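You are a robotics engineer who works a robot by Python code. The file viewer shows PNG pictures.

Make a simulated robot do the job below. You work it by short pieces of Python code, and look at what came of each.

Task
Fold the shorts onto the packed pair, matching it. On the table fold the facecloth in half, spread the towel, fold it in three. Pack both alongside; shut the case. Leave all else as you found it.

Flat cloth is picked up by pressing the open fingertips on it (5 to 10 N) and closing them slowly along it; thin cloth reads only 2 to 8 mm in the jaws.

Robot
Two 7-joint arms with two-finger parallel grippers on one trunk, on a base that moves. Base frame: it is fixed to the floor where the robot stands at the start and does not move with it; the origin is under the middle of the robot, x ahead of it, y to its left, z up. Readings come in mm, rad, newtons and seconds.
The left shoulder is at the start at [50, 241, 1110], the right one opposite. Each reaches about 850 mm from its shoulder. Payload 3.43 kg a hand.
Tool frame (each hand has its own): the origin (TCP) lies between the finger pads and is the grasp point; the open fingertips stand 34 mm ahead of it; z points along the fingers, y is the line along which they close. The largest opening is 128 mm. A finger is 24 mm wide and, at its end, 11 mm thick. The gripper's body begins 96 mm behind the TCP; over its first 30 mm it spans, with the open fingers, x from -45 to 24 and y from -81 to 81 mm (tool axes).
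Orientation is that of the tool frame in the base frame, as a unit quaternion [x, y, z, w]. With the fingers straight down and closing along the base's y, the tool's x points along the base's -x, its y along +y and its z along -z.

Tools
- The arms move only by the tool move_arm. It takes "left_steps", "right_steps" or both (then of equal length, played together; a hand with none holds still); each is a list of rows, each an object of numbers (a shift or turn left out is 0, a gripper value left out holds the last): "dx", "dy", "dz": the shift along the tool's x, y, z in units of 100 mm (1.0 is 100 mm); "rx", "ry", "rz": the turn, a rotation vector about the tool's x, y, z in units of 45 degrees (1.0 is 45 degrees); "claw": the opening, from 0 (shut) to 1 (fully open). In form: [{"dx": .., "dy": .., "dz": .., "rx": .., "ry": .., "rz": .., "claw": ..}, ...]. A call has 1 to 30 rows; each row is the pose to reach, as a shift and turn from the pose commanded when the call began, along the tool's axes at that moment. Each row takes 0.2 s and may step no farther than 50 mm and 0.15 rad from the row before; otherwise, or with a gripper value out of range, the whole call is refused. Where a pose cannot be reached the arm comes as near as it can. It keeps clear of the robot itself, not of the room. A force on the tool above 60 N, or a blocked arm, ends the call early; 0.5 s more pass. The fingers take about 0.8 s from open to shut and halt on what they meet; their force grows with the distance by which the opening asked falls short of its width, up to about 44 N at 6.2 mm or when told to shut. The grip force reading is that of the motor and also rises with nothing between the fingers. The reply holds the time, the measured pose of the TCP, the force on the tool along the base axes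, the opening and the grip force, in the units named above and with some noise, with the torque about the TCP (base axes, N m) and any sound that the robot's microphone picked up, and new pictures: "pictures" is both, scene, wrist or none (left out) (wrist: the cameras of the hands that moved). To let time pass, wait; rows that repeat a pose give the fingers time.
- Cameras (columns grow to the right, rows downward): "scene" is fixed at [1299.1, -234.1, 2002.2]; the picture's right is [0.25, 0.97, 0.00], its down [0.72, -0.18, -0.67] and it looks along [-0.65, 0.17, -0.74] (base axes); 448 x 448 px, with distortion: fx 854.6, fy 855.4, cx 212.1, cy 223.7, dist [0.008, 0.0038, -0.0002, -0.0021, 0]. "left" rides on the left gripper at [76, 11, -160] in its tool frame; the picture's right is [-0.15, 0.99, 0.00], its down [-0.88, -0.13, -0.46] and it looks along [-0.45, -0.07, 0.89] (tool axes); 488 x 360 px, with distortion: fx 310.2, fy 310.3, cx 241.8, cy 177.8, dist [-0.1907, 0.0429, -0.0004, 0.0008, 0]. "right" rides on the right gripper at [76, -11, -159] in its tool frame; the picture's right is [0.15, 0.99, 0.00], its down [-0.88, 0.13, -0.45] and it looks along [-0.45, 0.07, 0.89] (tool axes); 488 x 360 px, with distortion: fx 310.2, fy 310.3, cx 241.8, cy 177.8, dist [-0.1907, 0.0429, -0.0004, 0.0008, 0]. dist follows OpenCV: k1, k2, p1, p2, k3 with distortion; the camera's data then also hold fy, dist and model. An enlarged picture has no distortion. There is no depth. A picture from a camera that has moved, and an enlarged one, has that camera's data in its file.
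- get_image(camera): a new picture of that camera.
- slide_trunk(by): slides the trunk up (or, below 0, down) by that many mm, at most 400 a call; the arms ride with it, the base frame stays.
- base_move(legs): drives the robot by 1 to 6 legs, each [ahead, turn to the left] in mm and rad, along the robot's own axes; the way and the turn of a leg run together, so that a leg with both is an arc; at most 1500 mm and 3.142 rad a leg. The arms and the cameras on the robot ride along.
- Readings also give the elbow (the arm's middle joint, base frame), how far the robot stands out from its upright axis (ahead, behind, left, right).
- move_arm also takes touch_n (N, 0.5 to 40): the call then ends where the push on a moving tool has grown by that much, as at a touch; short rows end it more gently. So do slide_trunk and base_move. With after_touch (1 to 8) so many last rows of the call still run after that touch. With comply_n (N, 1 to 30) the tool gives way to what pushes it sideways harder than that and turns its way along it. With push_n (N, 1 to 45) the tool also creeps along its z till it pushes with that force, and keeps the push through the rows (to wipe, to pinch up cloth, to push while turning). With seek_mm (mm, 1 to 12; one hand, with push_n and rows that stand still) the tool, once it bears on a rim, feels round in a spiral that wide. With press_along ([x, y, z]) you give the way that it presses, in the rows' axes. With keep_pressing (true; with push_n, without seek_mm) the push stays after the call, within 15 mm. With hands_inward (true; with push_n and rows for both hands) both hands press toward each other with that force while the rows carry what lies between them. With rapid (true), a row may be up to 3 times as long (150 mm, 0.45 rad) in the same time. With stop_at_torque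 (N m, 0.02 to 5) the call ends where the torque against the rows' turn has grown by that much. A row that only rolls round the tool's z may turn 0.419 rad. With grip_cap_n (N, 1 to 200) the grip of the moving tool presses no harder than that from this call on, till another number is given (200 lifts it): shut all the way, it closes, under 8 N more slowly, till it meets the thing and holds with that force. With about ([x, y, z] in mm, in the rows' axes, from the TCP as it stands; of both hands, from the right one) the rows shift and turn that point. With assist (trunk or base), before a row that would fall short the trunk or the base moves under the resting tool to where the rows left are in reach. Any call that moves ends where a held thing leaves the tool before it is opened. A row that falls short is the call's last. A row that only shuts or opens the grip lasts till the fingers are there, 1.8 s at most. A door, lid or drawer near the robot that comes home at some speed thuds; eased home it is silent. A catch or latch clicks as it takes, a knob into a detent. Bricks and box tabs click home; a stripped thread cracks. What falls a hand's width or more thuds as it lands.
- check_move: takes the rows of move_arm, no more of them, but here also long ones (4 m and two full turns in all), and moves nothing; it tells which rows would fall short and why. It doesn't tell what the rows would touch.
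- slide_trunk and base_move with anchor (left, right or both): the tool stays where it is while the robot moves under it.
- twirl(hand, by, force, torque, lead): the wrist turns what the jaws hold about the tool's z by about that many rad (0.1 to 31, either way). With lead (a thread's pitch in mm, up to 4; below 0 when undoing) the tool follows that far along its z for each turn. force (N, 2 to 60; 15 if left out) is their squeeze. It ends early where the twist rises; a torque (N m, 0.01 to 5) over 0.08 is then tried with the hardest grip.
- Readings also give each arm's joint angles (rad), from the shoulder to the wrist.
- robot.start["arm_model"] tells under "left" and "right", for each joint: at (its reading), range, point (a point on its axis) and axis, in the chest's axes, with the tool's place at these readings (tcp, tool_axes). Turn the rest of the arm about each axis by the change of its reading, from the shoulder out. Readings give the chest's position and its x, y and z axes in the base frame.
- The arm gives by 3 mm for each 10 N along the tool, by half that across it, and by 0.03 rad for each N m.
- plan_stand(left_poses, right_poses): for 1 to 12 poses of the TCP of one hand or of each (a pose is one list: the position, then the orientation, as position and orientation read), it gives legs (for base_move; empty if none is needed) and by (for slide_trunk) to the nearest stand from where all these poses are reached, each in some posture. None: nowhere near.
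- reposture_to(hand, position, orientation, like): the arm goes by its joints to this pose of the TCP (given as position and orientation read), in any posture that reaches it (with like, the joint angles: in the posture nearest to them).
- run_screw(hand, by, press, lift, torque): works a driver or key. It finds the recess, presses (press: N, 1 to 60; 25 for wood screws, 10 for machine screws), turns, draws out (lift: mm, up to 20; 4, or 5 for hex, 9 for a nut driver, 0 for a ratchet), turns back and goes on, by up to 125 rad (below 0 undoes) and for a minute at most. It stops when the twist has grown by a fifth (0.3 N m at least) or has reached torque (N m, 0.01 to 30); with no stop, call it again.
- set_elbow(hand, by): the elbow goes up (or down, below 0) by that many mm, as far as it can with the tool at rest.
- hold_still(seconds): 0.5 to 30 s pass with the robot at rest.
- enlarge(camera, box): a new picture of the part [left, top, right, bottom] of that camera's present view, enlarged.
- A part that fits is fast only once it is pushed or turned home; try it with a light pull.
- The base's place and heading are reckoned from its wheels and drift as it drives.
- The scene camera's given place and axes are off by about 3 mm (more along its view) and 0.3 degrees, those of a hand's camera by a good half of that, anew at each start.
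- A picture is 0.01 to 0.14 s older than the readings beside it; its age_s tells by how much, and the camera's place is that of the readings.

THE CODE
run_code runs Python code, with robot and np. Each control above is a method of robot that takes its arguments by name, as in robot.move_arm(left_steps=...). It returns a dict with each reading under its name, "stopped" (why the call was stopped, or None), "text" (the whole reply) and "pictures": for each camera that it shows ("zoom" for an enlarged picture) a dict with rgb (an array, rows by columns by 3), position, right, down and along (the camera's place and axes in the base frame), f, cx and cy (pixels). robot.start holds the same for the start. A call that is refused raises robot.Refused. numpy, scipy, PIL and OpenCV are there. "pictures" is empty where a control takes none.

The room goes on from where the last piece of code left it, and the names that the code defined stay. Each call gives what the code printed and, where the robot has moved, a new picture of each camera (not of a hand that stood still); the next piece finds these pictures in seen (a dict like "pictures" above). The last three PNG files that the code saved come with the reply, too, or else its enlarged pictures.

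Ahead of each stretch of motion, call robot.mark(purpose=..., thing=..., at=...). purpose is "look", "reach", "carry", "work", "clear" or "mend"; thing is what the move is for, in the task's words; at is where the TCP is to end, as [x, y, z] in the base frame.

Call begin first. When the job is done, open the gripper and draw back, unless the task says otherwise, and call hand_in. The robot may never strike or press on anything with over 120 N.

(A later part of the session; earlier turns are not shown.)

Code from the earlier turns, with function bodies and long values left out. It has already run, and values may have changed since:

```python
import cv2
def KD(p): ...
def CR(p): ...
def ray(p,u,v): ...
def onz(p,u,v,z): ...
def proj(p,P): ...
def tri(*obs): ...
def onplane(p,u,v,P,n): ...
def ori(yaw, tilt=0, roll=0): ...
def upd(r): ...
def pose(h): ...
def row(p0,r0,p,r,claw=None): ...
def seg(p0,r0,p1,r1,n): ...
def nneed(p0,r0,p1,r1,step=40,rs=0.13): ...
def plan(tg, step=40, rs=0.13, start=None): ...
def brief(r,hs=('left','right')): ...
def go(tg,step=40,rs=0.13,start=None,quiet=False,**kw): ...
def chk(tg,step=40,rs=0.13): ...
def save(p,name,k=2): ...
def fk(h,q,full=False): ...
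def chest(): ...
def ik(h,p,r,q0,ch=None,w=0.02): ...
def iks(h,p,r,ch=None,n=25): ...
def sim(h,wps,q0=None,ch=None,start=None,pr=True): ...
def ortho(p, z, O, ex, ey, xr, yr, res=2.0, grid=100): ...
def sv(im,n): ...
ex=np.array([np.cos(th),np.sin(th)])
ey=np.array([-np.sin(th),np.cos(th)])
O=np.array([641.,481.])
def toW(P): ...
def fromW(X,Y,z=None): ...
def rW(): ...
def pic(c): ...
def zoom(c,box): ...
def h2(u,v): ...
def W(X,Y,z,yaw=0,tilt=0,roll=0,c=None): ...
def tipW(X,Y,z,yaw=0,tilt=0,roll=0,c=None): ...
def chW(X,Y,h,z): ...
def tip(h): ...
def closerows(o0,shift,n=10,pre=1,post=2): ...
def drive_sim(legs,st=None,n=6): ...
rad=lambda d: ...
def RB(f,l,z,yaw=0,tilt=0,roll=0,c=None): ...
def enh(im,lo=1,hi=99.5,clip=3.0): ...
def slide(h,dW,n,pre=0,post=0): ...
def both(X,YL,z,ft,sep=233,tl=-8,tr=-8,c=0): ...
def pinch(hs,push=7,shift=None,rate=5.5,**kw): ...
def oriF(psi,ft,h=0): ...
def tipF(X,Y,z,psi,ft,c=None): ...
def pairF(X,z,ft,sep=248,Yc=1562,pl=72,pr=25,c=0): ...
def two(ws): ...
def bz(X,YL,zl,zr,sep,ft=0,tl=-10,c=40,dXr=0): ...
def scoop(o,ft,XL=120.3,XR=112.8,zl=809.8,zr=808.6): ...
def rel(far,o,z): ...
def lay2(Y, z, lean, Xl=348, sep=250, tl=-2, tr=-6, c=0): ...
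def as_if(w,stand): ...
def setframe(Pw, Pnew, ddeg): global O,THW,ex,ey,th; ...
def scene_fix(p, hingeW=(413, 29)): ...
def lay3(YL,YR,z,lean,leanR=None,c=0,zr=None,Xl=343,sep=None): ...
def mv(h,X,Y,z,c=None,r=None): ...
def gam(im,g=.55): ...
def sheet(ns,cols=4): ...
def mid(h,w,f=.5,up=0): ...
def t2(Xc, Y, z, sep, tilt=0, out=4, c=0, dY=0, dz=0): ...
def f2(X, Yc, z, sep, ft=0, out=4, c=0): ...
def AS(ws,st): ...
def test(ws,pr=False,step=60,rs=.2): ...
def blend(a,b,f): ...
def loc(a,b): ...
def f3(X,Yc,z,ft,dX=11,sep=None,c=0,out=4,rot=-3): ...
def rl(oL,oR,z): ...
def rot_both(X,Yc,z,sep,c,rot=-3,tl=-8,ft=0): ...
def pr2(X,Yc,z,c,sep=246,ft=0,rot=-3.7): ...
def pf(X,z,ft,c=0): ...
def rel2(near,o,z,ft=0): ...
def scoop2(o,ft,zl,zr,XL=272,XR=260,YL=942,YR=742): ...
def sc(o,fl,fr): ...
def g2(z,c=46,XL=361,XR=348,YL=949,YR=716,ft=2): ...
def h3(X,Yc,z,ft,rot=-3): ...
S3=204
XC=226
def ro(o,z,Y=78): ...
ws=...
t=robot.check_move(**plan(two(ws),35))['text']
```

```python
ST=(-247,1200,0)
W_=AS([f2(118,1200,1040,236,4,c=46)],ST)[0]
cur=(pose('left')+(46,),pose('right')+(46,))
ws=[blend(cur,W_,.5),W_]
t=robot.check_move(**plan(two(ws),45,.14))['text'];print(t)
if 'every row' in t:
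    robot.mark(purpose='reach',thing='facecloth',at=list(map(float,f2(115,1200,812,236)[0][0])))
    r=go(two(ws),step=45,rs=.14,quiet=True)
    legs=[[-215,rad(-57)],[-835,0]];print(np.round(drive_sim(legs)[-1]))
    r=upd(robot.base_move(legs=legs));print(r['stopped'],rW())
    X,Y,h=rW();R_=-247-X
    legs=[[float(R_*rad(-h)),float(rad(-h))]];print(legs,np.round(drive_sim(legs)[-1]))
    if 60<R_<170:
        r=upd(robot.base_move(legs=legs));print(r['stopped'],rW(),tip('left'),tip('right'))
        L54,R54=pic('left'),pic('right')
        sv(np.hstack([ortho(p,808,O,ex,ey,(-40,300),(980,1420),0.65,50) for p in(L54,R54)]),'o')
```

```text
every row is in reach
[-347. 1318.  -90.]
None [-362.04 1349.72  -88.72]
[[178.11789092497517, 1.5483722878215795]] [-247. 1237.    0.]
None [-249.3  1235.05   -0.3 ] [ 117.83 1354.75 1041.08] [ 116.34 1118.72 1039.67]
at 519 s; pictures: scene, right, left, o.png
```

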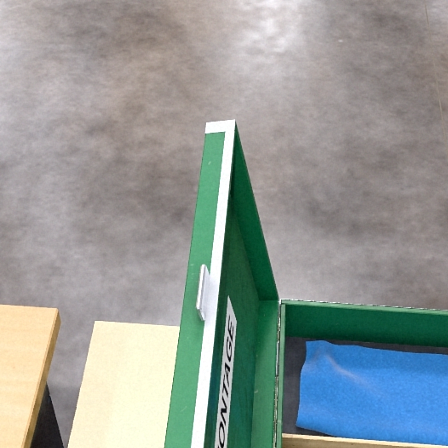

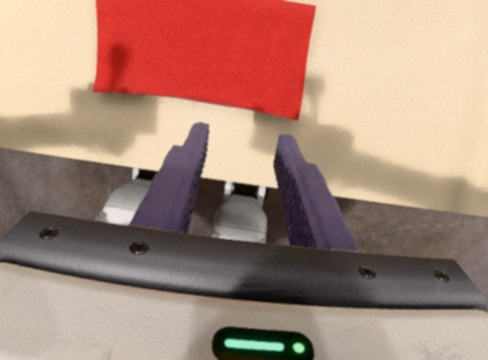

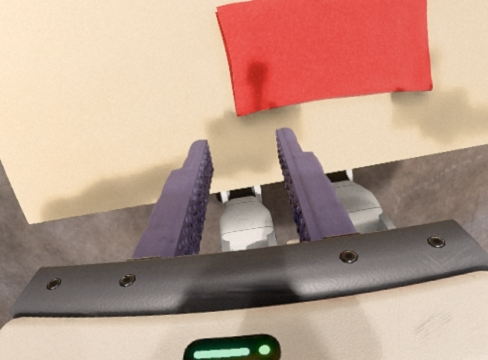

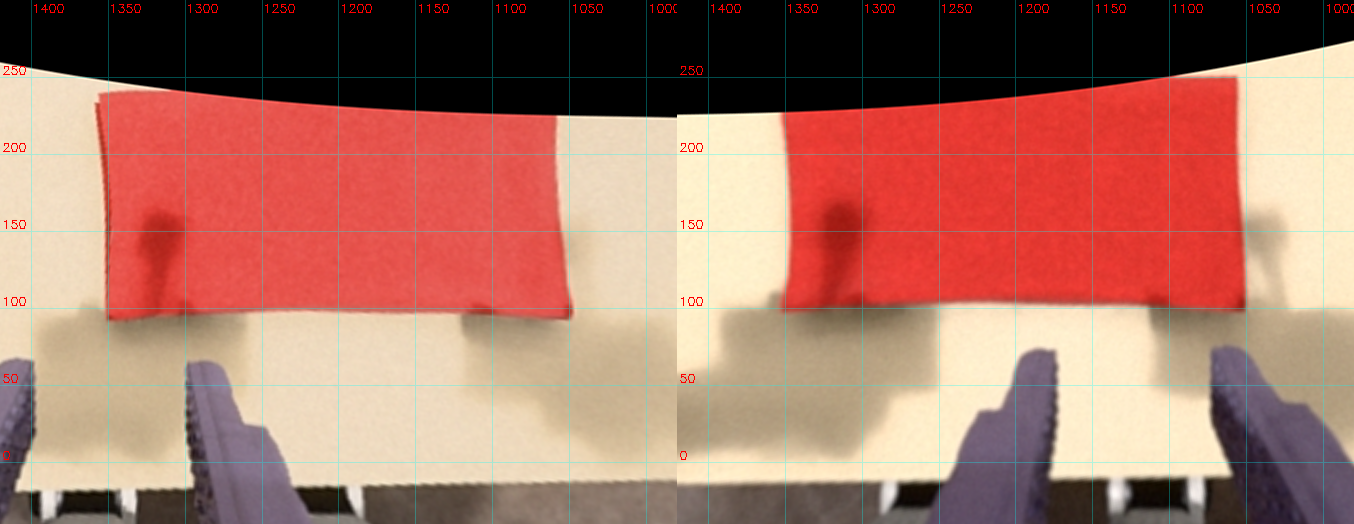

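```python
def fc(z,X=111,YL=1317,YR=1085,c=44): return tipW(X,YL,z,180,-2,4,c),tipW(X,YR,z,180,-2,-4,c)
t=robot.check_move(**plan(two([fc(850),fc(808)]),35))['text'];print(t)
r=go(two([fc(848)]),step=38,pictures='wrist',quiet=True);print(tip('left'),tip('right'))
L55,R55=r['pictures']['left'],r['pictures']['right']
sv(np.hstack([ortho(L55,812,O,ex,ey,(60,200),(1240,1400),0.3,10),ortho(R55,812,O,ex,ey,(60,200),(1000,1160),0.3,10)]),'o')
```

```text
every row is in reach
[ 111.74 1317.46  848.9 ] [ 111.8 1084.8  849. ]
at 521 s; pictures: scene, right, left, o.png
```

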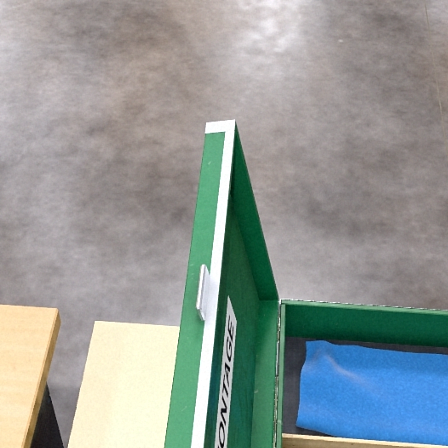

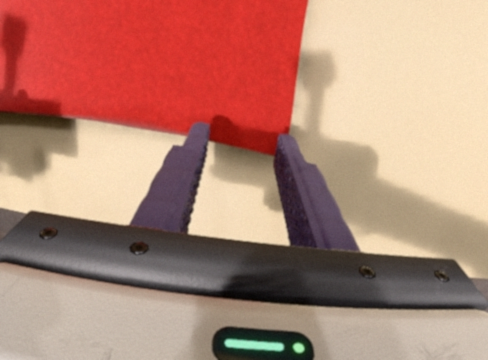

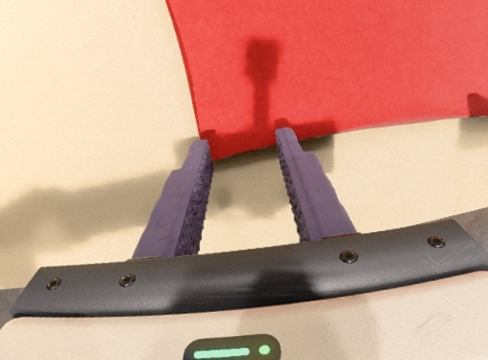

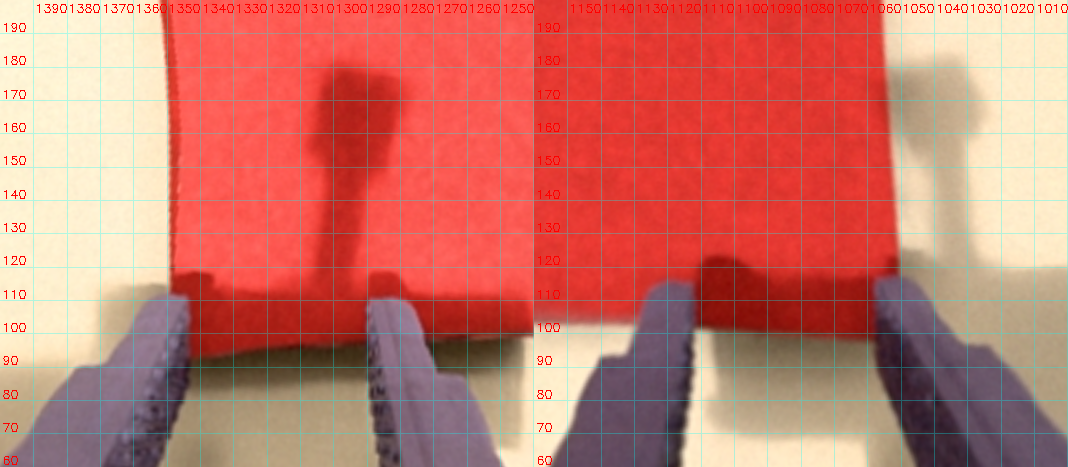

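```python
r=go(two([fc(814,110,1316,1084)]),step=20,quiet=True)
r=upd(robot.move_arm(left_steps=[{}]*6,right_steps=[{}]*6,push_n=7));print(tip('left'),tip('right'),r['left_ft_force'],r['right_ft_force'])
a=np.hstack([zoom('left',[150,70,350,220])['rgb'],zoom('right',[150,70,350,220])['rgb']])
r=pinch(['left','right'],push=7,shift={'left':16,'right':-16})
sv(np.vstack([a,np.hstack([zoom('left',[150,70,350,220])['rgb'],zoom('right',[150,70,350,220])['rgb']])]),'a')
```

```text
[ 110.2  1313.72  810.63] [ 109.64 1085.58  807.71] [0.0, 0.6, 5.5] [1.5, 0.6, 5.1]
None [('left', 4.4, 44.2, array([ 109.9, 1299.4,  808. ])), ('right', 4.9, 30.5, array([ 110.8, 1099.4,  806.5]))]
at 527 s; pictures: scene, right, left, a.png
```

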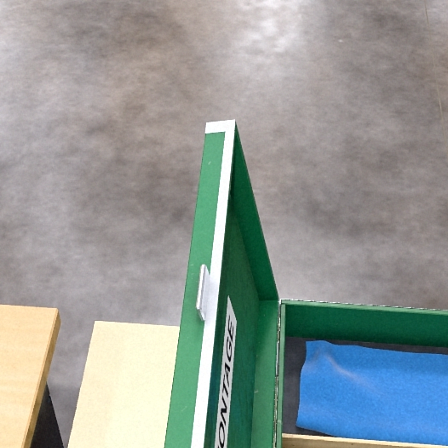

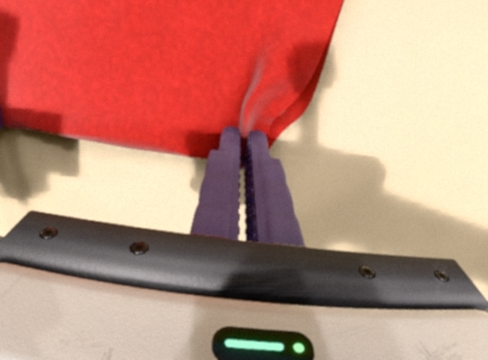

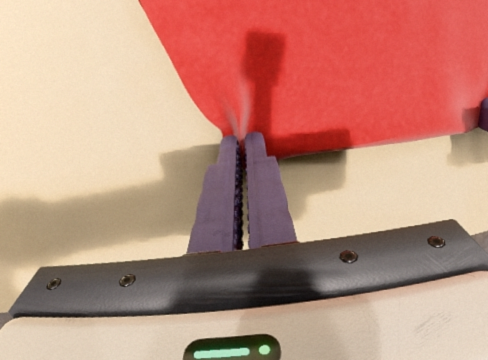

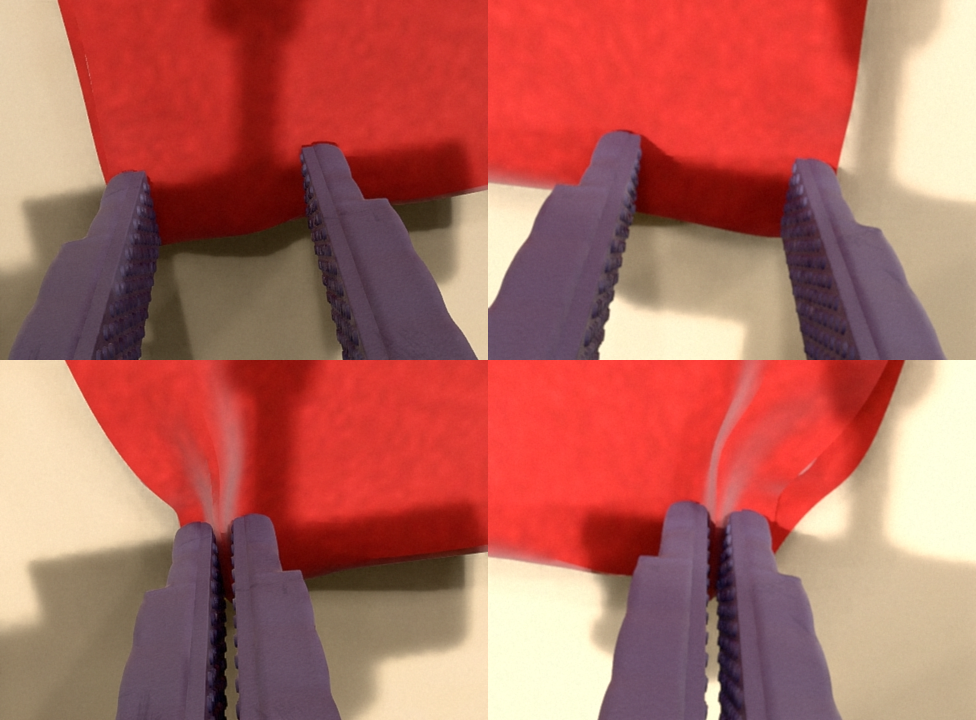

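```python
S4=200
robot.mark(purpose='carry',thing='facecloth onto the towel in the case',at=list(map(float,t2(226,205,840,S4)[0][0])))
ws=[f2(114,1199,835,S4,-3),f2(145,1201,890,S4,-12),f2(195,1205,950,S4,-22),f2(205,1215,1000,S4,-26),f2(175,1235,1095,S4,-26)]
t=robot.check_move(**plan(two(ws),18))['text'];print(t)
if 'every row' in t:
    r=go(two(ws),step=16,pictures='wrist',quiet=True);print(tip('left'),tip('right'),r['left_opening'],r['right_opening'],r['left_ft_force'],r['right_ft_force'])
    ZA=zoom('left',[150,0,488,200]);ZB=zoom('right',[0,0,338,200])
    sv(cv2.resize(np.hstack([enh(ZA['rgb'],clip=2),enh(ZB['rgb'],clip=2)]),None,fx=1.8,fy=1.8,interpolation=cv2.INTER_CUBIC),'a')
```

```text
every row is in reach
[ 175.24 1335.69 1092.07] [ 175.15 1134.43 1092.8 ] 4.4 4.8 [-0.7, 0.7, -1.2] [0.1, -0.9, 0.8]
at 533 s; pictures: scene, right, left, a.png
```

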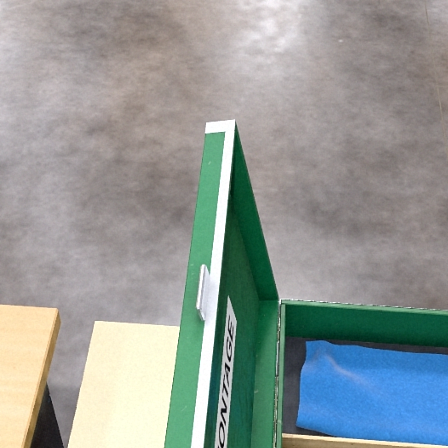

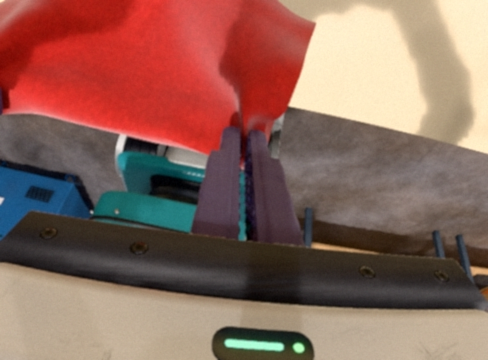

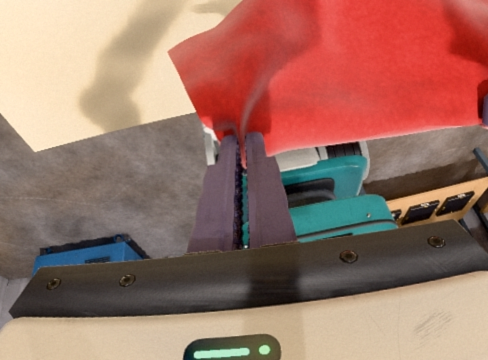

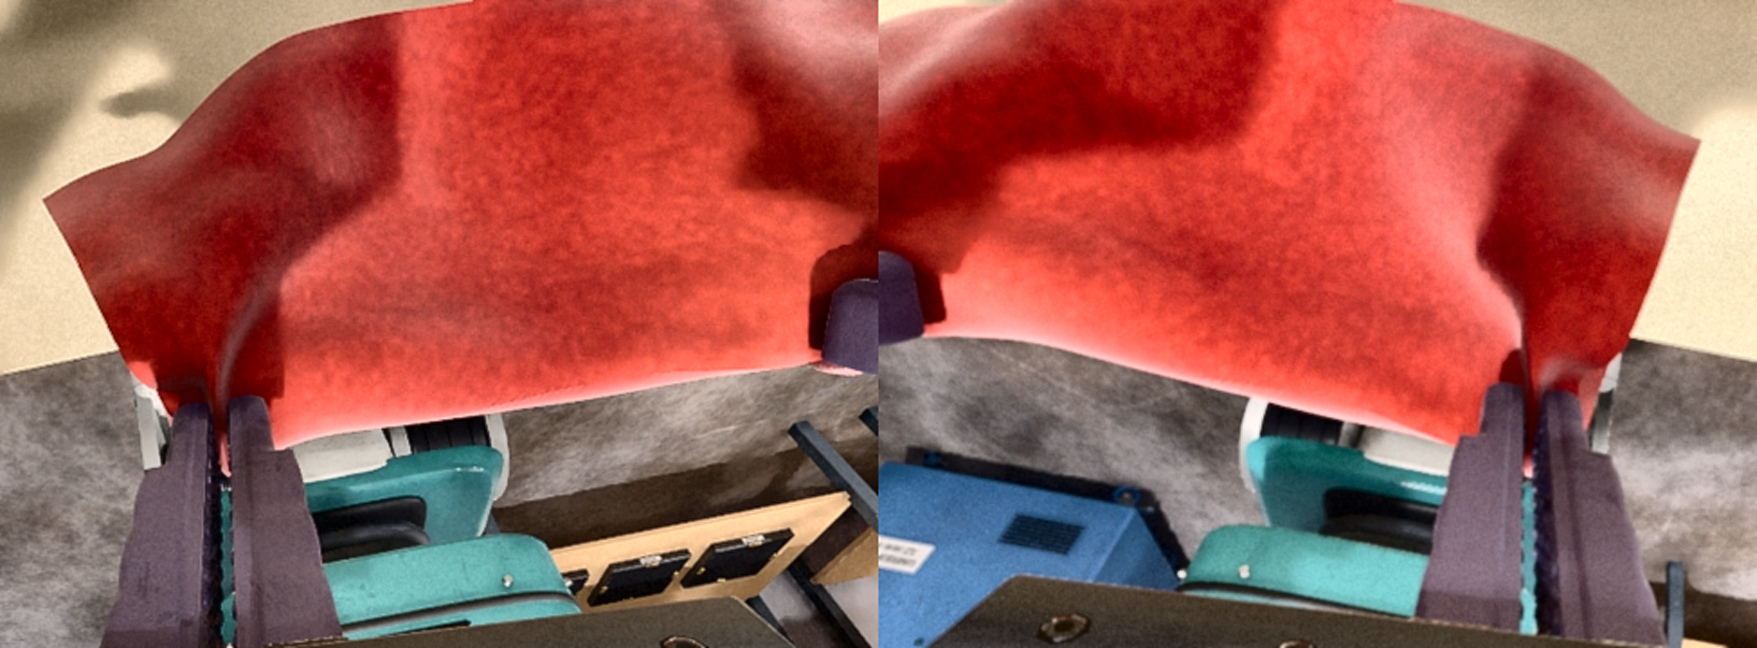

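```python
legs=[[-180,rad(-89.7)],[862,0],[200,rad(53.5)]];print(np.round(drive_sim(legs)[-1]))
r=upd(robot.base_move(legs=legs));print(r['stopped'],rW(),tip('left'),tip('right'),r['left_opening'],r['right_opening'])
pl,pr=pic('left'),pic('right')
sv(np.hstack([ortho(p,900,O,ex,ey,(-100,400),(-100,450),.9,50) for p in(pl,pr)]),'a')
```

```text
[-277.  316.  -36.]
None [-281.75  297.28  -36.91] [ 118.96  122.78 1091.66] [  -1.2   -38.37 1092.32] 4.1 4.6
at 546 s; pictures: scene, right, left, a.png
```

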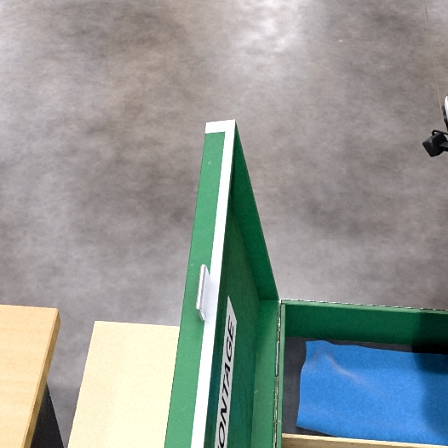

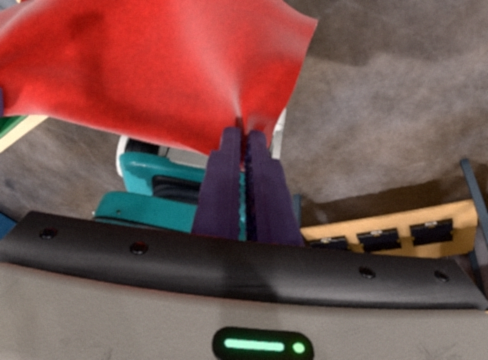

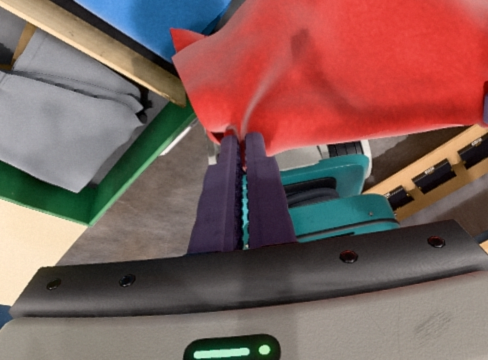

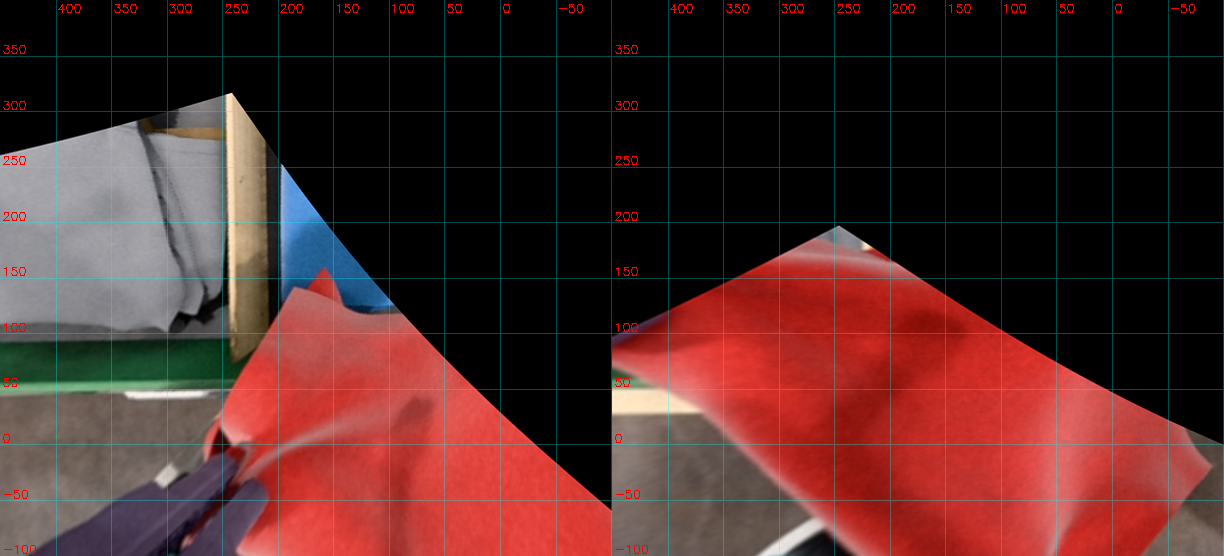

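```python
setframe((8,6),(0,0),0);print(rW())
cur=(pose('left')+(0,),pose('right')+(0,))
A=t2(XC,110,1085,S4,26);B=t2(XC,115,1040,S4,28)
ws=[blend(cur,A,.33),blend(cur,A,.66),A,B]
lay=[t2(XC,100,1000,S4,28),t2(XC,62,972,S4,28),t2(XC,130,918,S4,22),t2(XC,175,872,S4,12),t2(XC,212,835,S4,2)]
t=robot.check_move(**plan(two(ws+lay),40,.14))['text'];print(t)
if 'every row' in t:
    r=go(two(ws),step=18,rs=.08,pictures='both',quiet=True);print(tip('left'),tip('right'),r['left_opening'],r['right_opening'])
    L56,R56=pic('left'),pic('right');ZS=zoom('scene',[270,250,448,448]);ZSf=scene_fix(ZS,(416,27));save(ZS,'a',2)
    sv(np.hstack([ortho(p,872,O,ex,ey,(20,440),(20,320),.6,20) for p in(L56,R56)]),'b')
```

```text
[-289.75  291.28  -36.91]
left hand would fall short: row 6, 7, 8, 9, 10, 11, 12, 13, 14, 15, 16, 17, 18 (row 6: joint 3, 6 at its end (1 is at the shoulder); short by 24.0 mm and 0.105 rad; another posture of the arm reaches the last pose; with assist the robot looks for a place from which the rows are in reach)
right hand would fall short: row 22 (row 22: the arm would meet the robot's body; short by 27.0 mm and 0.087 rad; the last pose is in reach with the trunk moved by -100.0 mm; with assist the robot looks for a place from which the rows are in reach)
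at 548 s; pictures: scene
```

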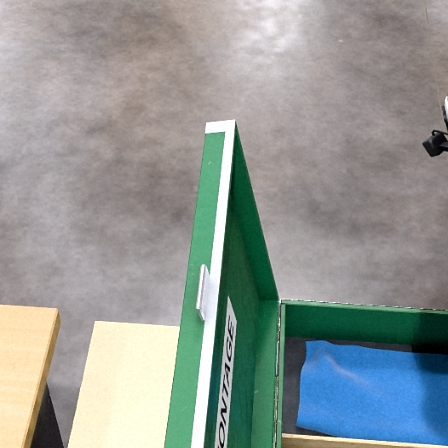

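```python
for d,a in[(48,6),(52,12),(58,18)]:
    st=drive_sim([[d,rad(a)]])[-1]
    for tl in(22,15):
        A=t2(XC,110,1085,S4,tl);B=t2(XC,115,1040,S4,tl)
        lay=[t2(XC,100,1000,S4,tl),t2(XC,62,972,S4,tl),t2(XC,130,918,S4,tl-3),t2(XC,175,872,S4,11),t2(XC,212,835,S4,5),t2(XC,212,835,244,5)]
        q=AS([A,B]+lay,st)
        print(np.round(st),tl,end=' ');test([blend(cur,q[0],.33),blend(cur,q[0],.66)]+q,step=40,rs=.14)
```

```text
[-250.  265.  -31.] 22 23 left hand would fall short: row 8, 9, 13, 14, 15, 16 (row 8: joint 3, 6 at its end (1 is at the shoulder); short by 8.0 mm and 0.052 rad; another posture of the arm reaches the last pose; with assist the robot looks for a place from which the rows are in reach)
[-250.  265.  -31.] 15 23 left hand would fall short: row 15 (row 15: the arm is stretched; short by 18.0 mm and 0.0 rad; another posture of the arm reaches the last pose; with assist the robot looks for a place from which the rows are in reach)
[-245.  265.  -25.] 22 23 left hand would fall short: row 6, 7, 8, 9, 10, 11, 12, 13, 14, 15, 16, 17 (row 6: joint 3, 6 at its end (1 is at the shoulder); short by 16.0 mm and 0.105 rad; another posture of the arm reaches the last pose; with assist the robot looks for a place from which the rows are in reach)
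[-245.  265.  -25.] 15 23 left hand would fall short: row 8, 9, 10, 12, 13, 14, 15, 16 (row 8: joint 3, 6 at its end (1 is at the shoulder); short by 13.0 mm and 0.105 rad; another posture of the arm reaches the last pose; with assist the robot looks for a place from which the rows are in reach)
[-239.  264.  -19.] 22 24 left hand would fall short: row 5, 6, 7, 8, 9, 10, 11, 12, 13, 14, 15, 16, 17, 18, 19 (row 5: joint 3, 6 at its end (1 is at the shoulder); short by 13.0 mm and 0.07 rad; another posture of the arm reaches the last pose; with assist the robot looks for a place from which the rows are in reach)
[-239.  264.  -19.] 15 24 left hand would fall short: row 6, 7, 8, 9, 10, 11, 12, 13, 14, 15, 16, 17, 18 (row 6: joint 3, 6 at its end (1 is at the shoulder); short by 12.0 mm and 0.07 rad; another posture of the arm reaches the last pose; with assist the robot looks for a place from which the rows are in reach)
at 548 s; pictures: scene
```

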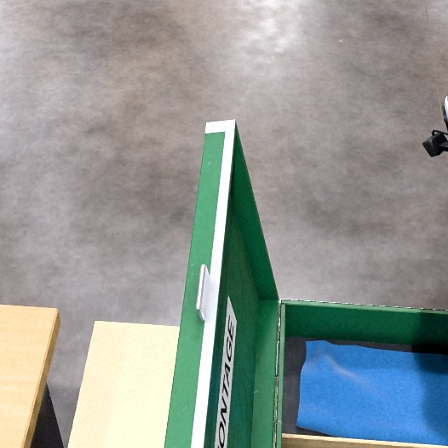

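```python
def t4(Y,z,tl,tr,sep=None,c=0,ol=1,orr=-5,Xc=None):
    sep=sep or S4;Xc=Xc or XC
    return tipW(Xc+sep/2,Y,z,90,tl,ol,c),tipW(Xc-sep/2,Y,z,90,tr,orr,c)
for d,a in[(50,0),(50,4),(55,-4)]:
    st=drive_sim([[d,rad(a)]])[-1]
    for tl in(16,10):
        A=t4(110,1085,tl,tl);B=t4(115,1040,tl,tl)
        lay=[t4(100,1000,tl,tl),t4(64,972,tl,tl),t4(130,918,tl,tl),t4(175,872,9,9),t4(212,835,5,5),t4(212,835,5,5,244)]
        q=AS([A,B]+lay,st)
        print(np.round(st),tl,end=' ');test([blend(cur,q[0],.33),blend(cur,q[0],.66)]+q,step=40,rs=.14)
```

```text
[-250.  261.  -37.] 16 23 right hand would fall short: row 22 (row 22: the arm would meet the robot's body; short by 8.0 mm and 0.017 rad; another posture of the arm reaches the last pose; with assist the robot looks for a place from which the rows are in reach)
[-250.  261.  -37.] 10 23 right hand would fall short: row 22 (row 22: the arm would meet the robot's body; short by 8.0 mm and 0.017 rad; another posture of the arm reaches the last pose; with assist the robot looks for a place from which the rows are in reach)
[-249.  263.  -33.] 16 23 every row is in reach
[-249.  263.  -33.] 10 23 every row is in reach
[-247.  257.  -41.] 16 23 right hand would fall short: row 21, 22, 23 (row 21: the arm would meet the robot's body; short by 8.0 mm and 0.017 rad; the last pose is in reach with the trunk moved by -50.0 mm; with assist the robot looks for a place from which the rows are in reach)
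[-247.  257.  -41.] 10 23 right hand would fall short: row 21, 22, 23 (row 21: the arm would meet the robot's body; short by 7.0 mm and 0.0 rad; the last pose is in reach with the trunk moved by -50.0 mm; with assist the robot looks for a place from which the rows are in reach)
at 548 s; pictures: scene
```

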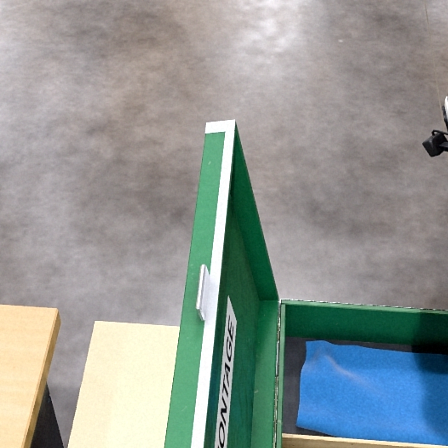

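```python
r=upd(robot.base_move(legs=[[50,rad(4.5)]]));print(r['stopped'],rW())
cur=(pose('left')+(0,),pose('right')+(0,))
A=t4(115,1080,16,16);B=t4(120,1035,16,16)
ws=[blend(cur,A,.33),blend(cur,A,.66),A,B]
lay=[t4(100,1000,16,16),t4(64,972,16,16),t4(130,918,16,16),t4(175,872,9,9),t4(212,835,6,6),t4(212,835,6,6,244)]
t=robot.check_move(**plan(two(ws+lay),40,.14))['text'];print(t)
t=robot.check_move(**plan(two(ws),18,.08))['text'];print(t)
if 'every row' in t:
    r=go(two(ws),step=18,rs=.08,pictures='both',quiet=True);print(tip('left'),tip('right'),r['left_opening'],r['right_opening'])
    L56,R56=pic('left'),pic('right');ZS=zoom('scene',[270,250,448,448]);ZSf=scene_fix(ZS,(416,27));save(ZS,'a',2)
    sv(np.hstack([ortho(p,872,O,ex,ey,(20,440),(20,320),.6,20) for p in(L56,R56)]),'b')
```

```text
None [-248.91  259.45  -32.61]
every row is in reach
every row is in reach
[ 325.07  120.39 1035.2 ] [ 125.51  120.42 1034.96] 3.9 4.6
at 555 s; pictures: scene, right, left, a.png, b.png
```

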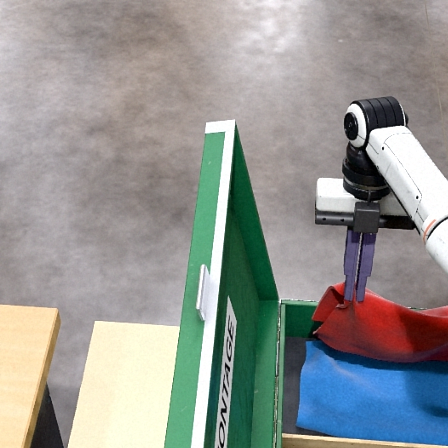

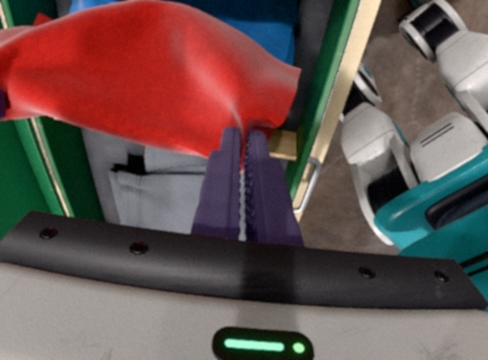

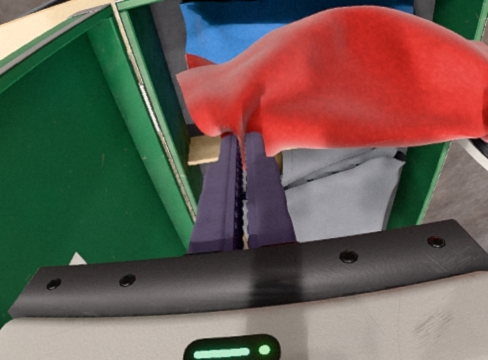

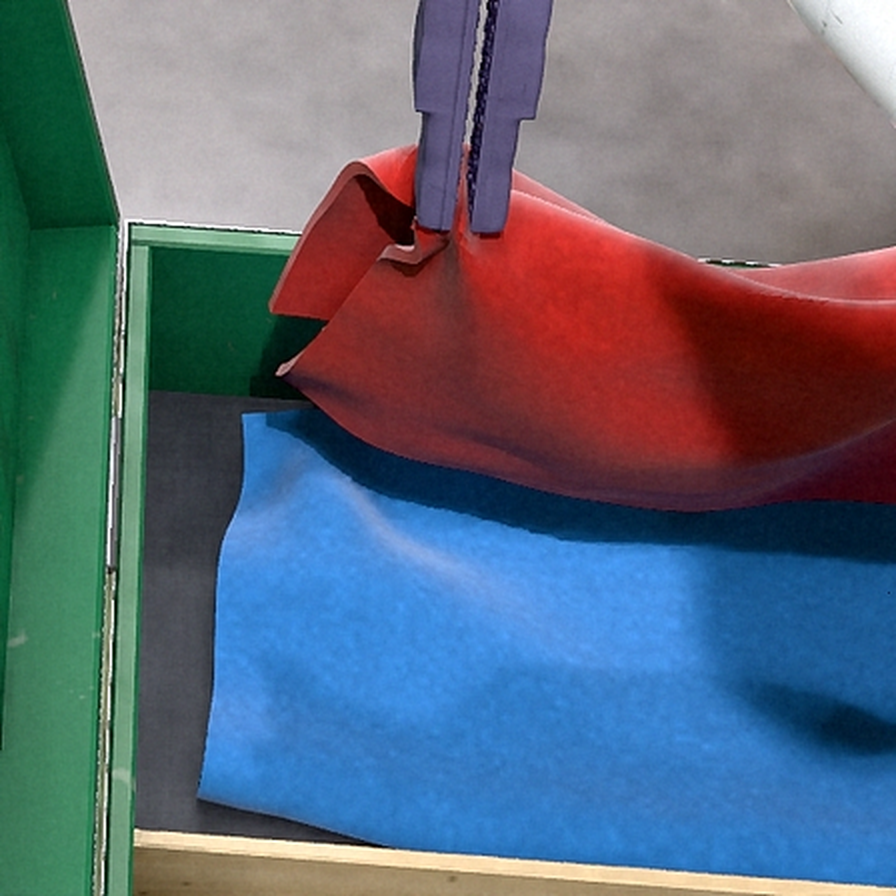

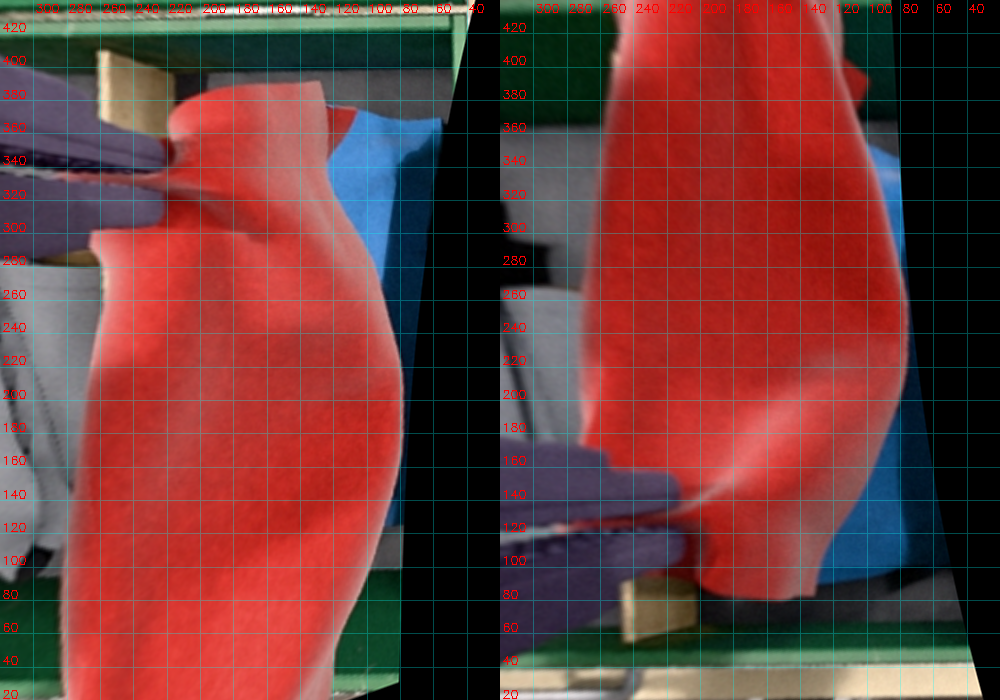

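```python
for nm,s,l in(('top',(271,312),(176,75)),('bottom',(277,376),(186,54))):
    X,e=tri((ZSf,*h2(*s)),(L56,*l));print(nm,toW(X).round(),e.round(1))
for uv in[(450,467),(700,510),(880,500)]:
    print(uv,[toW(onplane(ZSf,*h2(*uv),fromW(0,y,0),np.r_[ey,0])).round() for y in(110,125,140,155)])
print(toW(L56['position']),toW(R56['position']))
print('divider',toW(onz(ZSf,*h2(136,836),872)).round(),'towel corners',[toW(onz(ZSf,*h2(*uv),822)).round() for uv in[(243,414),(198,798)]])
```

```text
top [372.  98. 951.] [1.4 1.4]
bottom [367.  95. 911.] [1.2 1.2]
(450, 467) [array([304., 110., 885.]), array([307., 125., 907.]), array([310., 140., 929.]), array([313., 155., 951.])]
(700, 510) [array([216., 110., 869.]), array([221., 125., 891.]), array([226., 140., 913.]), array([231., 155., 936.])]
(880, 500) [array([158., 110., 882.]), array([164., 125., 904.]), array([170., 140., 926.]), array([176., 155., 948.])]
[ 317.77   -5.29 1200.7 ] [ 123.35   -8.   1200.6 ]
divider [407. 251. 872.] towel corners [array([370.,  50., 822.]), array([384., 208., 822.])]
at 555 s; pictures: none, as the robot has not moved
```

```python
ws=[t4(104,998,16,16),t4(66,978,16,16),t4(82,964,16,16),t4(108,944,16,16),t4(145,912,14,14),t4(172,886,11,11)]
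t=robot.check_move(**plan(two(ws),12,.07))['text'];print(t)
if 'every row' in t:
    r=go(two(ws),step=12,rs=.07,pictures='both',quiet=True);print(r['stopped'],tip('left'),tip('right'),r['left_opening'],r['right_opening'])
    L57,R57=pic('left'),pic('right');ZS=zoom('scene',[270,270,448,448]);save(ZS,'a',2)
    sv(np.hstack([gam(ortho(p,830,O,ex,ey,(20,440),(20,320),.6,20),.7) for p in(L57,R57)]),'b')
```

```text
every row is in reach
None [326.95 173.13 885.97] [126.36 171.22 886.34] 3.9 4.6
at 562 s; pictures: scene, right, left, a.png, b.png
```

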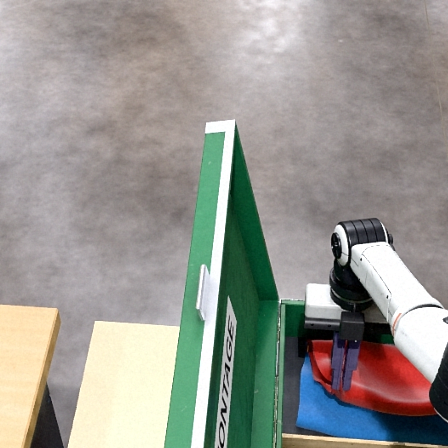

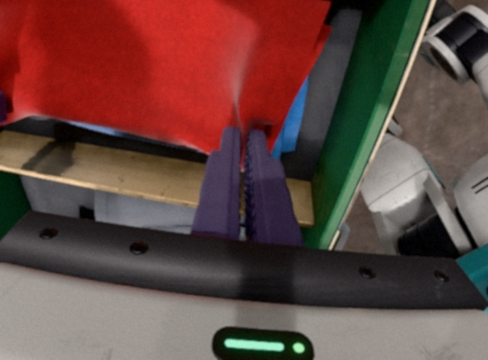

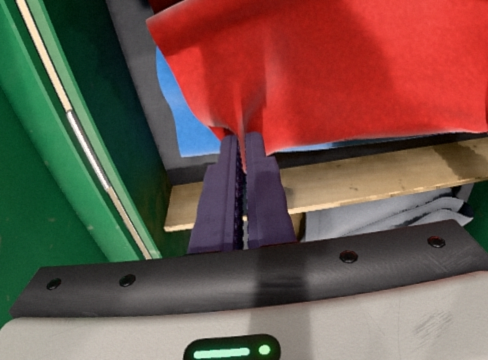

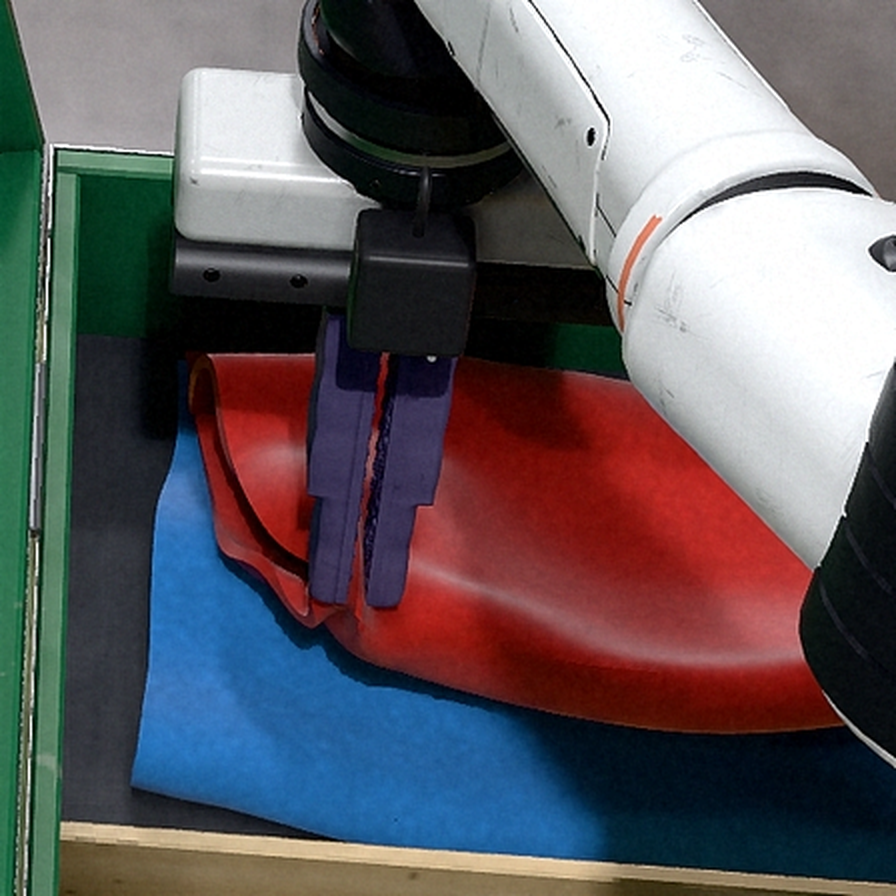

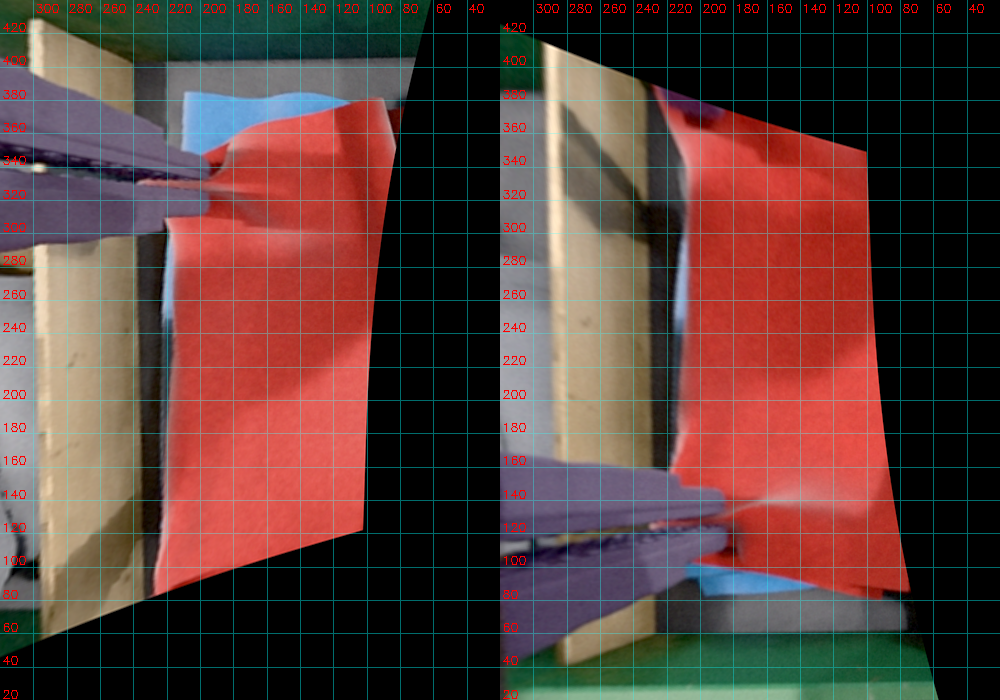

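```python
Z=zoom('scene',[295,330,355,400]);sv(cv2.resize(gam(Z['rgb'],.7),None,fx=2,fy=2,interpolation=cv2.INTER_CUBIC),'a')
a=zoom('left',[125,0,235,80])['rgb'];b=zoom('right',[265,0,375,80])['rgb']
sv(cv2.resize(np.hstack([gam(a,.7),gam(b,.7)]),None,fx=1.8,fy=1.8,interpolation=cv2.INTER_CUBIC),'b')
```

```text
at 562 s; pictures: a.png, b.png
```

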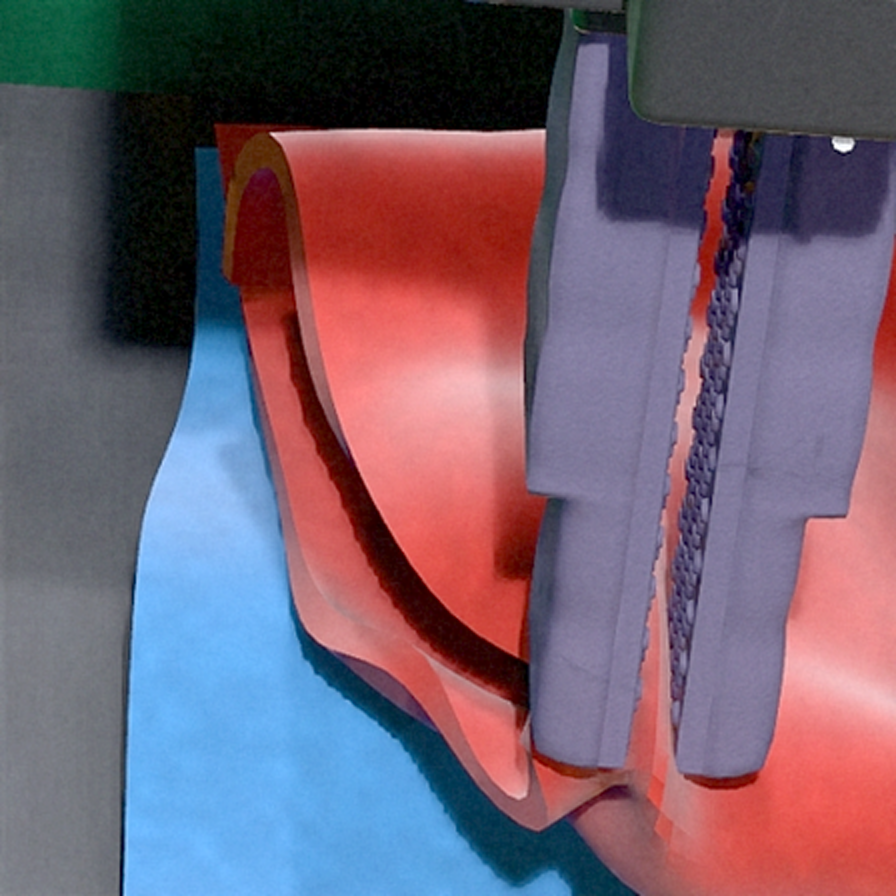

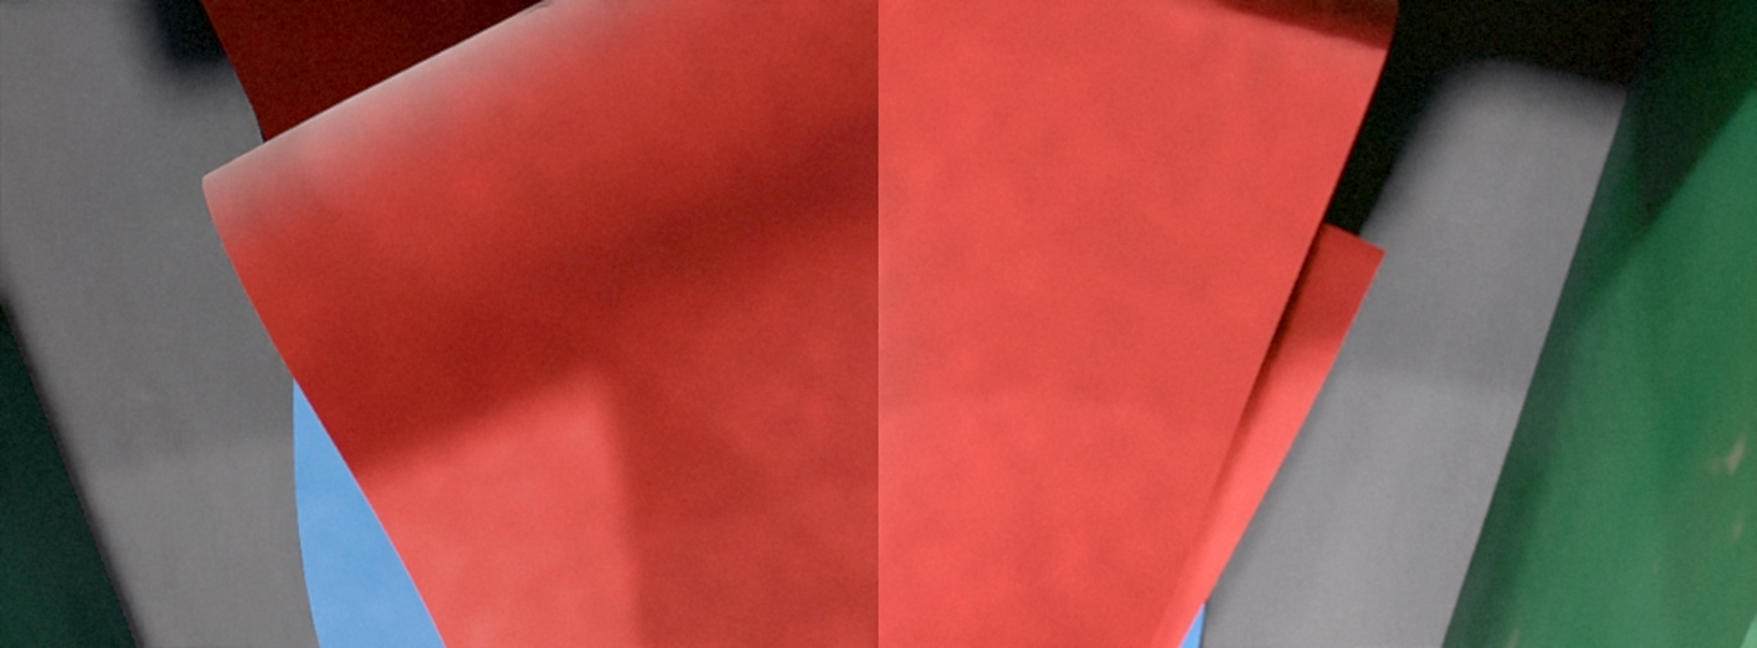

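```python
robot.mark(purpose='mend',thing='facecloth: lay its hooked corner flat',at=list(map(float,t4(160,908,16,16)[0][0])))
S4=207
ws=[t4(148,915,15,14),t4(112,948,19,17),t4(108,930,20,18)]
t=robot.check_move(**plan(two(ws+[t4(112,912,20,18),t4(165,910,18,16)]),12,.07))['text'];print(t)
if 'every row' in t:
    r=go(two(ws),step=12,rs=.07,pictures='both',quiet=True);print(r['stopped'],tip('left'),tip('right'),r['left_opening'],r['right_opening'],r['left_ft_force'],r['right_ft_force'])
    L57,R57=pic('left'),pic('right');ZS=zoom('scene',[285,280,405,400]);sv(cv2.resize(gam(ZS['rgb'],.7),None,fx=2,fy=2,interpolation=cv2.INTER_CUBIC),'a')
    sv(cv2.resize(np.hstack([gam(zoom('left',[120,0,400,190])['rgb'],.7),gam(zoom('right',[90,0,370,190])['rgb'],.7)]),None,fx=1.6,fy=1.6,interpolation=cv2.INTER_CUBIC),'b')
```

```text
every row is in reach
None [329.06 107.83 930.18] [122.37 107.62 929.67] 3.9 4.6 [2.3, -0.3, -0.8] [0.4, -1.4, 0.0]
at 564 s; pictures: scene, right, left, a.png, b.png
```

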